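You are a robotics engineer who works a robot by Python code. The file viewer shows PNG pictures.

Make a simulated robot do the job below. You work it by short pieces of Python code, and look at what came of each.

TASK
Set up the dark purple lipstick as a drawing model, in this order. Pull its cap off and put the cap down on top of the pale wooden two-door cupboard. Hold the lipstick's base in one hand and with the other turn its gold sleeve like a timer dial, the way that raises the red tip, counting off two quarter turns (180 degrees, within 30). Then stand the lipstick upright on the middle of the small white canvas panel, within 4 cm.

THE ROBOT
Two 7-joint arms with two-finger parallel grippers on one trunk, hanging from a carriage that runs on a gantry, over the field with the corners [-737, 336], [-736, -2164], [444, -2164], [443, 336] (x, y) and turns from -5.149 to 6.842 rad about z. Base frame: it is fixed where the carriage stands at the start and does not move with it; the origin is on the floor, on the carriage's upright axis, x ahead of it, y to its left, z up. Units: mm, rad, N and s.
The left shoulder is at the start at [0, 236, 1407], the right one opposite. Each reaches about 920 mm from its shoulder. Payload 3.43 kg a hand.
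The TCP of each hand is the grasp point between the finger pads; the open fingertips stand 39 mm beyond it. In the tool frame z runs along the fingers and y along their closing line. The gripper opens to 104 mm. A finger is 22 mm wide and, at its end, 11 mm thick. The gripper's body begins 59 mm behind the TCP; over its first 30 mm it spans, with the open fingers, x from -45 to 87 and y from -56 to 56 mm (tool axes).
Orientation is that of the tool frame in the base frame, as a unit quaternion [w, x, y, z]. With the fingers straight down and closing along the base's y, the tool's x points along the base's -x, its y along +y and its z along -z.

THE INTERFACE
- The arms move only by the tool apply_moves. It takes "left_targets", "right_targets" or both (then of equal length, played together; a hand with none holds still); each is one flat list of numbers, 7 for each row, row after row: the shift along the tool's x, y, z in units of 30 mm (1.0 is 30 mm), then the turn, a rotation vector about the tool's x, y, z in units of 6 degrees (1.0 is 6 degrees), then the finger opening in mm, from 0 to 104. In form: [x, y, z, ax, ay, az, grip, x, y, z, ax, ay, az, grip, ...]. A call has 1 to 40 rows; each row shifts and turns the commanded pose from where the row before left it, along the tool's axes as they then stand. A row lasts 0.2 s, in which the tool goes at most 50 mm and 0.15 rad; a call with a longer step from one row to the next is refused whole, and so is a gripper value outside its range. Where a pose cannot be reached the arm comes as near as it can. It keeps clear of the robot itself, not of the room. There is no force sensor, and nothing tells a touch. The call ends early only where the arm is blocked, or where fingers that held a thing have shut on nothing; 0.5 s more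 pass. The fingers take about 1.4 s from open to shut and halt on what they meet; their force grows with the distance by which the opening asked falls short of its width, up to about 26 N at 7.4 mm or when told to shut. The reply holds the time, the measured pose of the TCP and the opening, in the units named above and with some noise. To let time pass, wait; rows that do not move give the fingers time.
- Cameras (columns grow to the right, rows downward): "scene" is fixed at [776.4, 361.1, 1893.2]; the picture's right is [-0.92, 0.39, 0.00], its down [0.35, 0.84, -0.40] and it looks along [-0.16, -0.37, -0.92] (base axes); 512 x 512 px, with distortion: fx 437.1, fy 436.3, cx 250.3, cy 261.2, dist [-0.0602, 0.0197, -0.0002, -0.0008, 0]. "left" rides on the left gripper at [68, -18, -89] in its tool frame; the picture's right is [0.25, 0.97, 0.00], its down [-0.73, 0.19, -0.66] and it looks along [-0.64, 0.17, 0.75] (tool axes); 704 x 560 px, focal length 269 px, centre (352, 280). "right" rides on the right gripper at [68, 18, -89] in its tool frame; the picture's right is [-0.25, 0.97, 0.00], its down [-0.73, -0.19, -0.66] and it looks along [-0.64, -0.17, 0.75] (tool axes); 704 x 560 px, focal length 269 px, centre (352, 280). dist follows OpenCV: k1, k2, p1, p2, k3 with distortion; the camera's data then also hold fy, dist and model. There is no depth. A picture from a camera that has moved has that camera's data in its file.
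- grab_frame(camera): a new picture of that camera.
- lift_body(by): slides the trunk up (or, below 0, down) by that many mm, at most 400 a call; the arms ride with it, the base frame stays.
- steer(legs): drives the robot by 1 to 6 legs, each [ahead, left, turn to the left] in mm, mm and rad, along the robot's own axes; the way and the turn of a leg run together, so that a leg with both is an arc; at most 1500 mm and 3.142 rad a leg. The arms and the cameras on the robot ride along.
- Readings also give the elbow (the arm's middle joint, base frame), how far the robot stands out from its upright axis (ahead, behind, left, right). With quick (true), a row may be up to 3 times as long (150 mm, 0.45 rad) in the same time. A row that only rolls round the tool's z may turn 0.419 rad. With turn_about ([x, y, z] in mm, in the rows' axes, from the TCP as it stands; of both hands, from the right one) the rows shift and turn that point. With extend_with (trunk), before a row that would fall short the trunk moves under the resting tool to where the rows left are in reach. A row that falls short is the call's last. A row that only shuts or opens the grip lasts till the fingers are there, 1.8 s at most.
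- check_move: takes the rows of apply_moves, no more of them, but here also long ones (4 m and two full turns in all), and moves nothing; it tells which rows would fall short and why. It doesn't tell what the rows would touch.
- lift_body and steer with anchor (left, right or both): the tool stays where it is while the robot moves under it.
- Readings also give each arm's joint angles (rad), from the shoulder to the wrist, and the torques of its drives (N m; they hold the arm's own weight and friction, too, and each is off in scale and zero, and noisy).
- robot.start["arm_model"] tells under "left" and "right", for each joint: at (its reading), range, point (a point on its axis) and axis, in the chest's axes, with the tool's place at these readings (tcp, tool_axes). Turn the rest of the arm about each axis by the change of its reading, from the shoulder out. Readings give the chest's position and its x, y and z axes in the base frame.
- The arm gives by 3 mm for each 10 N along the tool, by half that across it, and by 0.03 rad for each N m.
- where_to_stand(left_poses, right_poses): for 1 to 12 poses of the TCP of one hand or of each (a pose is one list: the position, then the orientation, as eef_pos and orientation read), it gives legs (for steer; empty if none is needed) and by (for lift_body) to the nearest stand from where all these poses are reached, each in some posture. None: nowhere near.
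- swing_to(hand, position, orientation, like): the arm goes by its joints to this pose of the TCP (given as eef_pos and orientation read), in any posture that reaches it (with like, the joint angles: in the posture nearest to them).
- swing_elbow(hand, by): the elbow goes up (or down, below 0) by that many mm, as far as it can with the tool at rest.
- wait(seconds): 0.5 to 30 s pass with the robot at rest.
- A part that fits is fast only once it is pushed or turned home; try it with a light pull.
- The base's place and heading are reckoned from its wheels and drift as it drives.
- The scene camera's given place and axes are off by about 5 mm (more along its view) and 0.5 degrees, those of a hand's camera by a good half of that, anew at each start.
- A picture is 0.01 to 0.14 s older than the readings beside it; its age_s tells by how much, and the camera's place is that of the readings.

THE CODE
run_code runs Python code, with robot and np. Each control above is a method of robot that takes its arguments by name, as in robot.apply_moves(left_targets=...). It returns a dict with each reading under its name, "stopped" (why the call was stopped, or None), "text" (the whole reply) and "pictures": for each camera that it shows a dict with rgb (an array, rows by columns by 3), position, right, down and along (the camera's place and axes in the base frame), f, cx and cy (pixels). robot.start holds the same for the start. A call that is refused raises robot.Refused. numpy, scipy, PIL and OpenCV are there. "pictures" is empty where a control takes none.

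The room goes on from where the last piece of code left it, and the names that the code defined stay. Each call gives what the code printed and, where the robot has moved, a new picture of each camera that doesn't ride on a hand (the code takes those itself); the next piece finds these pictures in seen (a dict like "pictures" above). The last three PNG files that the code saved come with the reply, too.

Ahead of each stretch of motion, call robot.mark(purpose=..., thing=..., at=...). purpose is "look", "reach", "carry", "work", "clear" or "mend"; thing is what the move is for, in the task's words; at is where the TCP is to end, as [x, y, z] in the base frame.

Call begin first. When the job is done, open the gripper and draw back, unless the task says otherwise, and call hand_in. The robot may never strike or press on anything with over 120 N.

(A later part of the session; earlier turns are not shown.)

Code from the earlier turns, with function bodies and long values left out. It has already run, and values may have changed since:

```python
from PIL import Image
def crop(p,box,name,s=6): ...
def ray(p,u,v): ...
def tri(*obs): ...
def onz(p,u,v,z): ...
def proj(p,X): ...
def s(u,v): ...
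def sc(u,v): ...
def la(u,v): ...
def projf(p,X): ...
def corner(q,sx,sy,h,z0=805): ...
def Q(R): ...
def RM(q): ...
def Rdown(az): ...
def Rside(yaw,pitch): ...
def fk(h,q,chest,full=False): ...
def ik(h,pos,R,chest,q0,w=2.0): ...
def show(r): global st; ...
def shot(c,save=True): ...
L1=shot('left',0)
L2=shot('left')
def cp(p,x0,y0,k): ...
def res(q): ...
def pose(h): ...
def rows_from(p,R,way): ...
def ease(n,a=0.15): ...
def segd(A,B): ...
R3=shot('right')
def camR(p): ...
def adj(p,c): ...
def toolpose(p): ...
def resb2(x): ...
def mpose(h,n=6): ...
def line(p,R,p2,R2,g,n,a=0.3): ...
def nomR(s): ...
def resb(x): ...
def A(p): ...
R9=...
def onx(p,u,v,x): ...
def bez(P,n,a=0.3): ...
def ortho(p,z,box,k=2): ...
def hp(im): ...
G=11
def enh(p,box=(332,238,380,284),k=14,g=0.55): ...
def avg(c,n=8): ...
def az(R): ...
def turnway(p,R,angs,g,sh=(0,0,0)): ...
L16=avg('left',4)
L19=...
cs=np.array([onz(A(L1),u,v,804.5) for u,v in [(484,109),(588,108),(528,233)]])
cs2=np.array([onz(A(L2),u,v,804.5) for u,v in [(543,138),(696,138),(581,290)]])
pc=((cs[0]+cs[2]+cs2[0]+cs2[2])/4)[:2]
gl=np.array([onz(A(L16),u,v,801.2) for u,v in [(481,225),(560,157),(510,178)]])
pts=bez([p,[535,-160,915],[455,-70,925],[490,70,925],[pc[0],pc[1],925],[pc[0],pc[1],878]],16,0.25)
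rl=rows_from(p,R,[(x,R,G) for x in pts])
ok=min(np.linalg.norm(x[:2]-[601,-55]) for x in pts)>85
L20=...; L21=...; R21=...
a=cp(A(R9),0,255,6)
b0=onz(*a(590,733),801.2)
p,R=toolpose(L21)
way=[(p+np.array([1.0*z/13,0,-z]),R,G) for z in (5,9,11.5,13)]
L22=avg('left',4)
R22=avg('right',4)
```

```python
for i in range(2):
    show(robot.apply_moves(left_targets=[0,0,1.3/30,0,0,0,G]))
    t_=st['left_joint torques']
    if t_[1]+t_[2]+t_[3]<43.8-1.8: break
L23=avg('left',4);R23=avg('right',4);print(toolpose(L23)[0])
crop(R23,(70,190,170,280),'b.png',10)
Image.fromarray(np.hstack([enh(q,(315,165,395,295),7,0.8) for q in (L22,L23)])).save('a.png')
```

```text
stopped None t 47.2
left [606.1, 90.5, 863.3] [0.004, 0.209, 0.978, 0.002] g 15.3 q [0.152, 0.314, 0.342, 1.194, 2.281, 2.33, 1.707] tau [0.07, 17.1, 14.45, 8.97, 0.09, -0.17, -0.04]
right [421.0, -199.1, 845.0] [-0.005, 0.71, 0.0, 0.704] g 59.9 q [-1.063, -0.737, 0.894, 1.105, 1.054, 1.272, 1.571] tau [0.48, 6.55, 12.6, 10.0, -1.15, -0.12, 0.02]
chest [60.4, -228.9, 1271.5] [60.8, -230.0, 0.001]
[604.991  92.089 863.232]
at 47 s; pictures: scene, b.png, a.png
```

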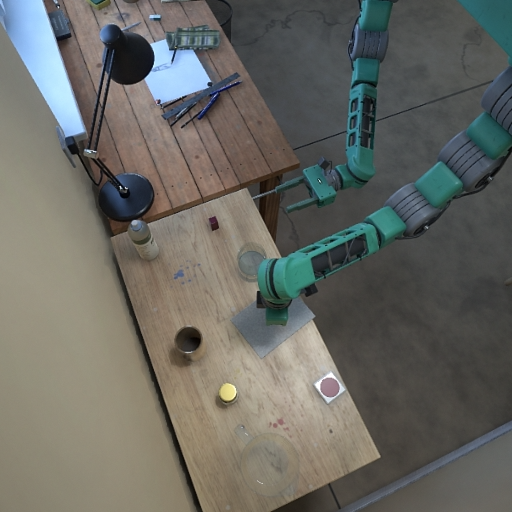

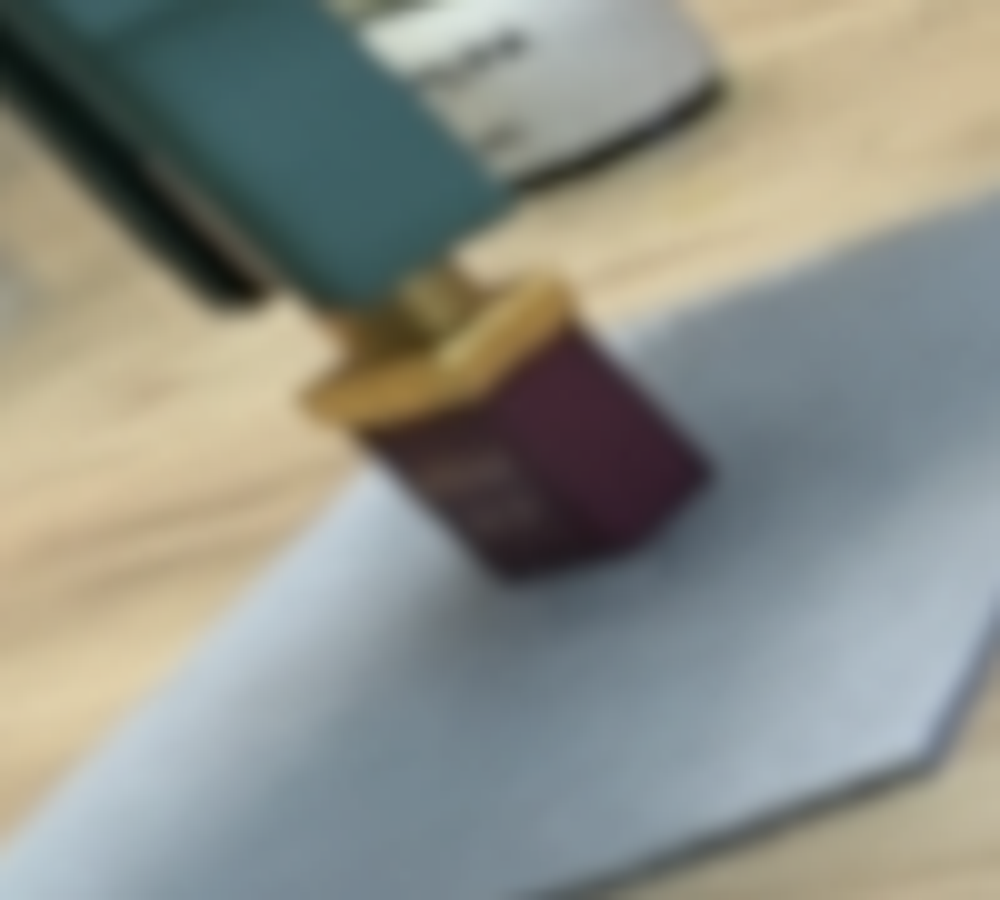

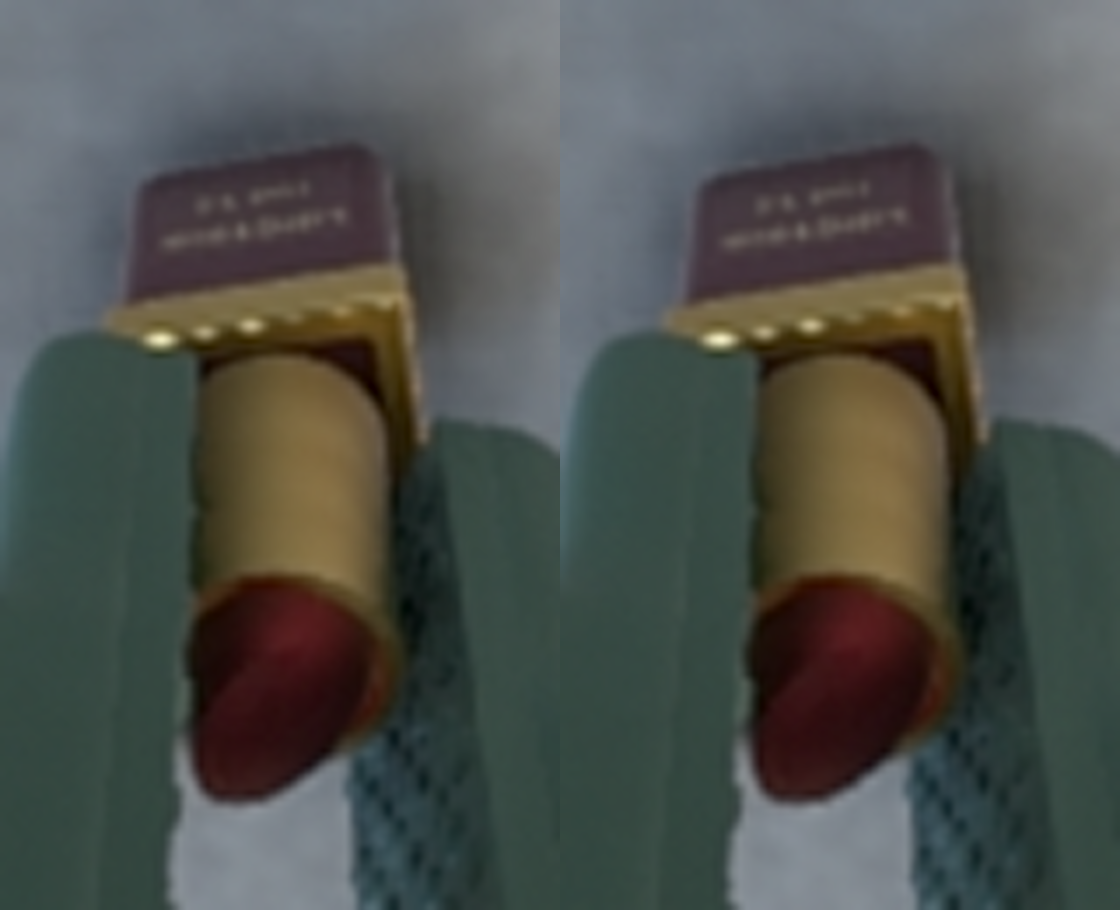

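```python
p,R=toolpose(L23)
end=[525,85,985]
pts=bez([p,p+[0,0,50],p+[0,0,90],p+[0,0,120],end],10,0.3)
rl=[0,0,0,0,0,0,32]+rows_from(p,R,[(x,R,40 if i<2 else 70) for i,x in enumerate(pts)])
c=robot.check_move(left_targets=rl)['text'];print(c,np.round(pts))
if 'every row' in c:
    robot.mark(purpose='clear',thing="dark purple lipstick",at=end)
    show(robot.apply_moves(left_targets=rl))
    L24=shot('left');R24=shot('right');S24=shot('scene',0)
    crop(S24,(180,190,340,380),'a.png',6)
```

```text
every row is in reach [[605.  92. 872.]
 [605.  92. 887.]
 [605.  92. 906.]
 [603.  92. 929.]
 [599.  92. 950.]
 [587.  90. 969.]
 [568.  89. 979.]
 [548.  87. 983.]
 [534.  86. 985.]
 [525.  85. 985.]]
stopped None t 50.3
left [526.7, 84.7, 983.4] [0.004, 0.209, 0.978, 0.002] g 69.5 q [0.164, -0.227, 1.206, 1.072, 1.913, 2.791, 1.328] tau [0.2, 12.91, 17.08, 9.1, -0.02, 0.09, -0.17]
right [421.3, -199.1, 845.0] [-0.004, 0.709, 0.0, 0.705] g 59.9 q [-1.063, -0.705, 0.838, 1.133, 1.056, 1.272, 1.569] tau [-0.36, 4.85, 12.79, 9.9, -1.05, -0.2, -0.06]
chest [61.4, -228.8, 1275.8] [60.8, -230.0, 0.001]
at 50 s; pictures: scene, left.png, right.png, a.png
```

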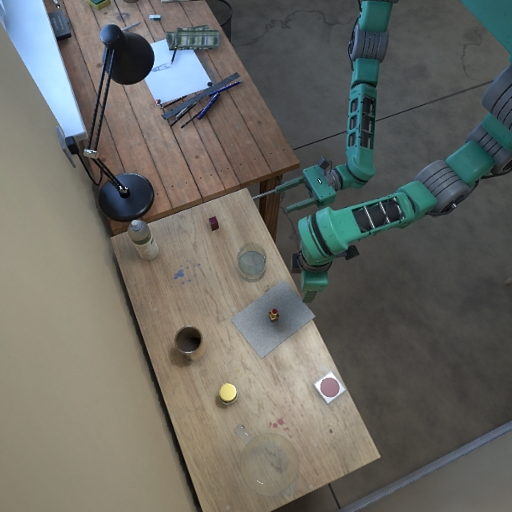

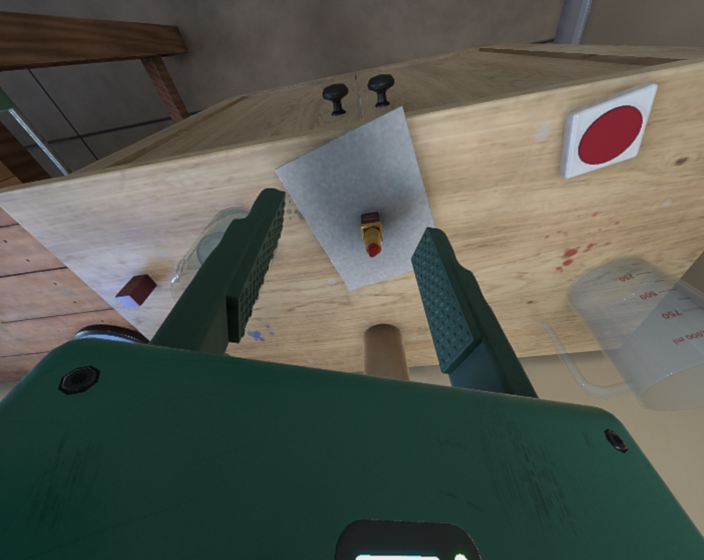

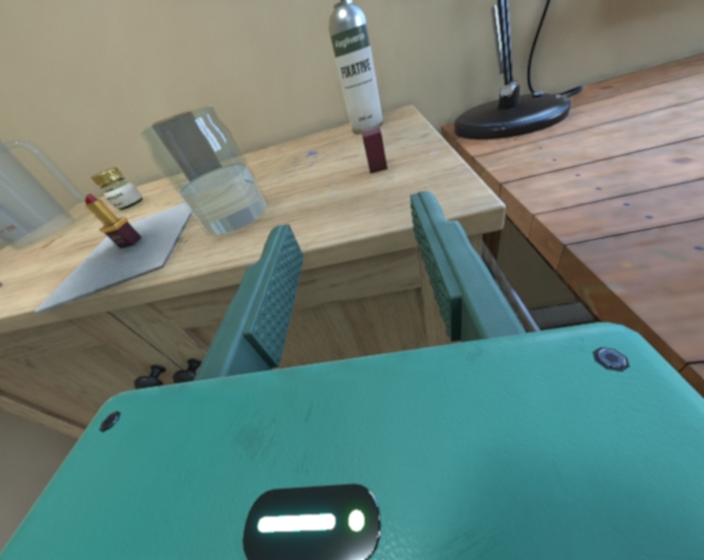

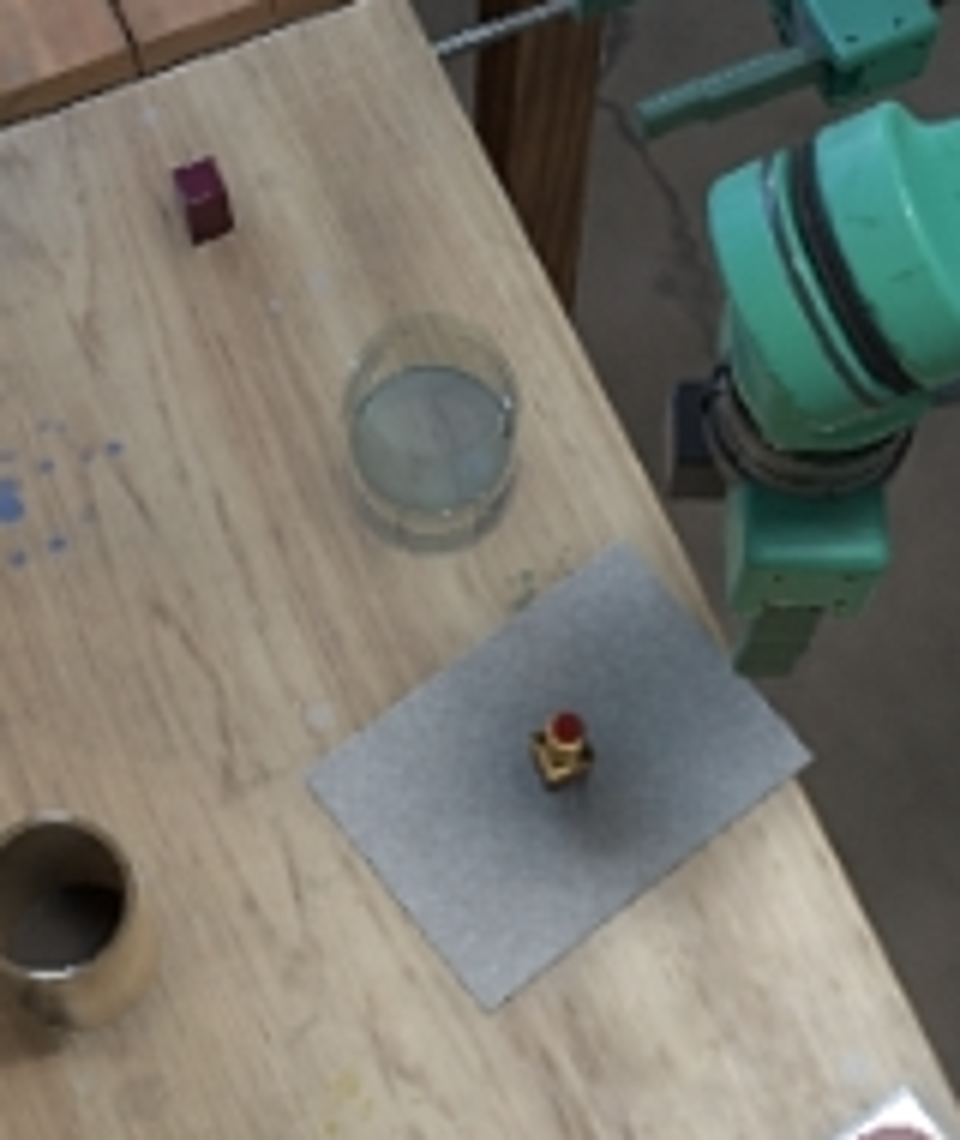

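Request:
hand_in()

```text
Handed in.
```

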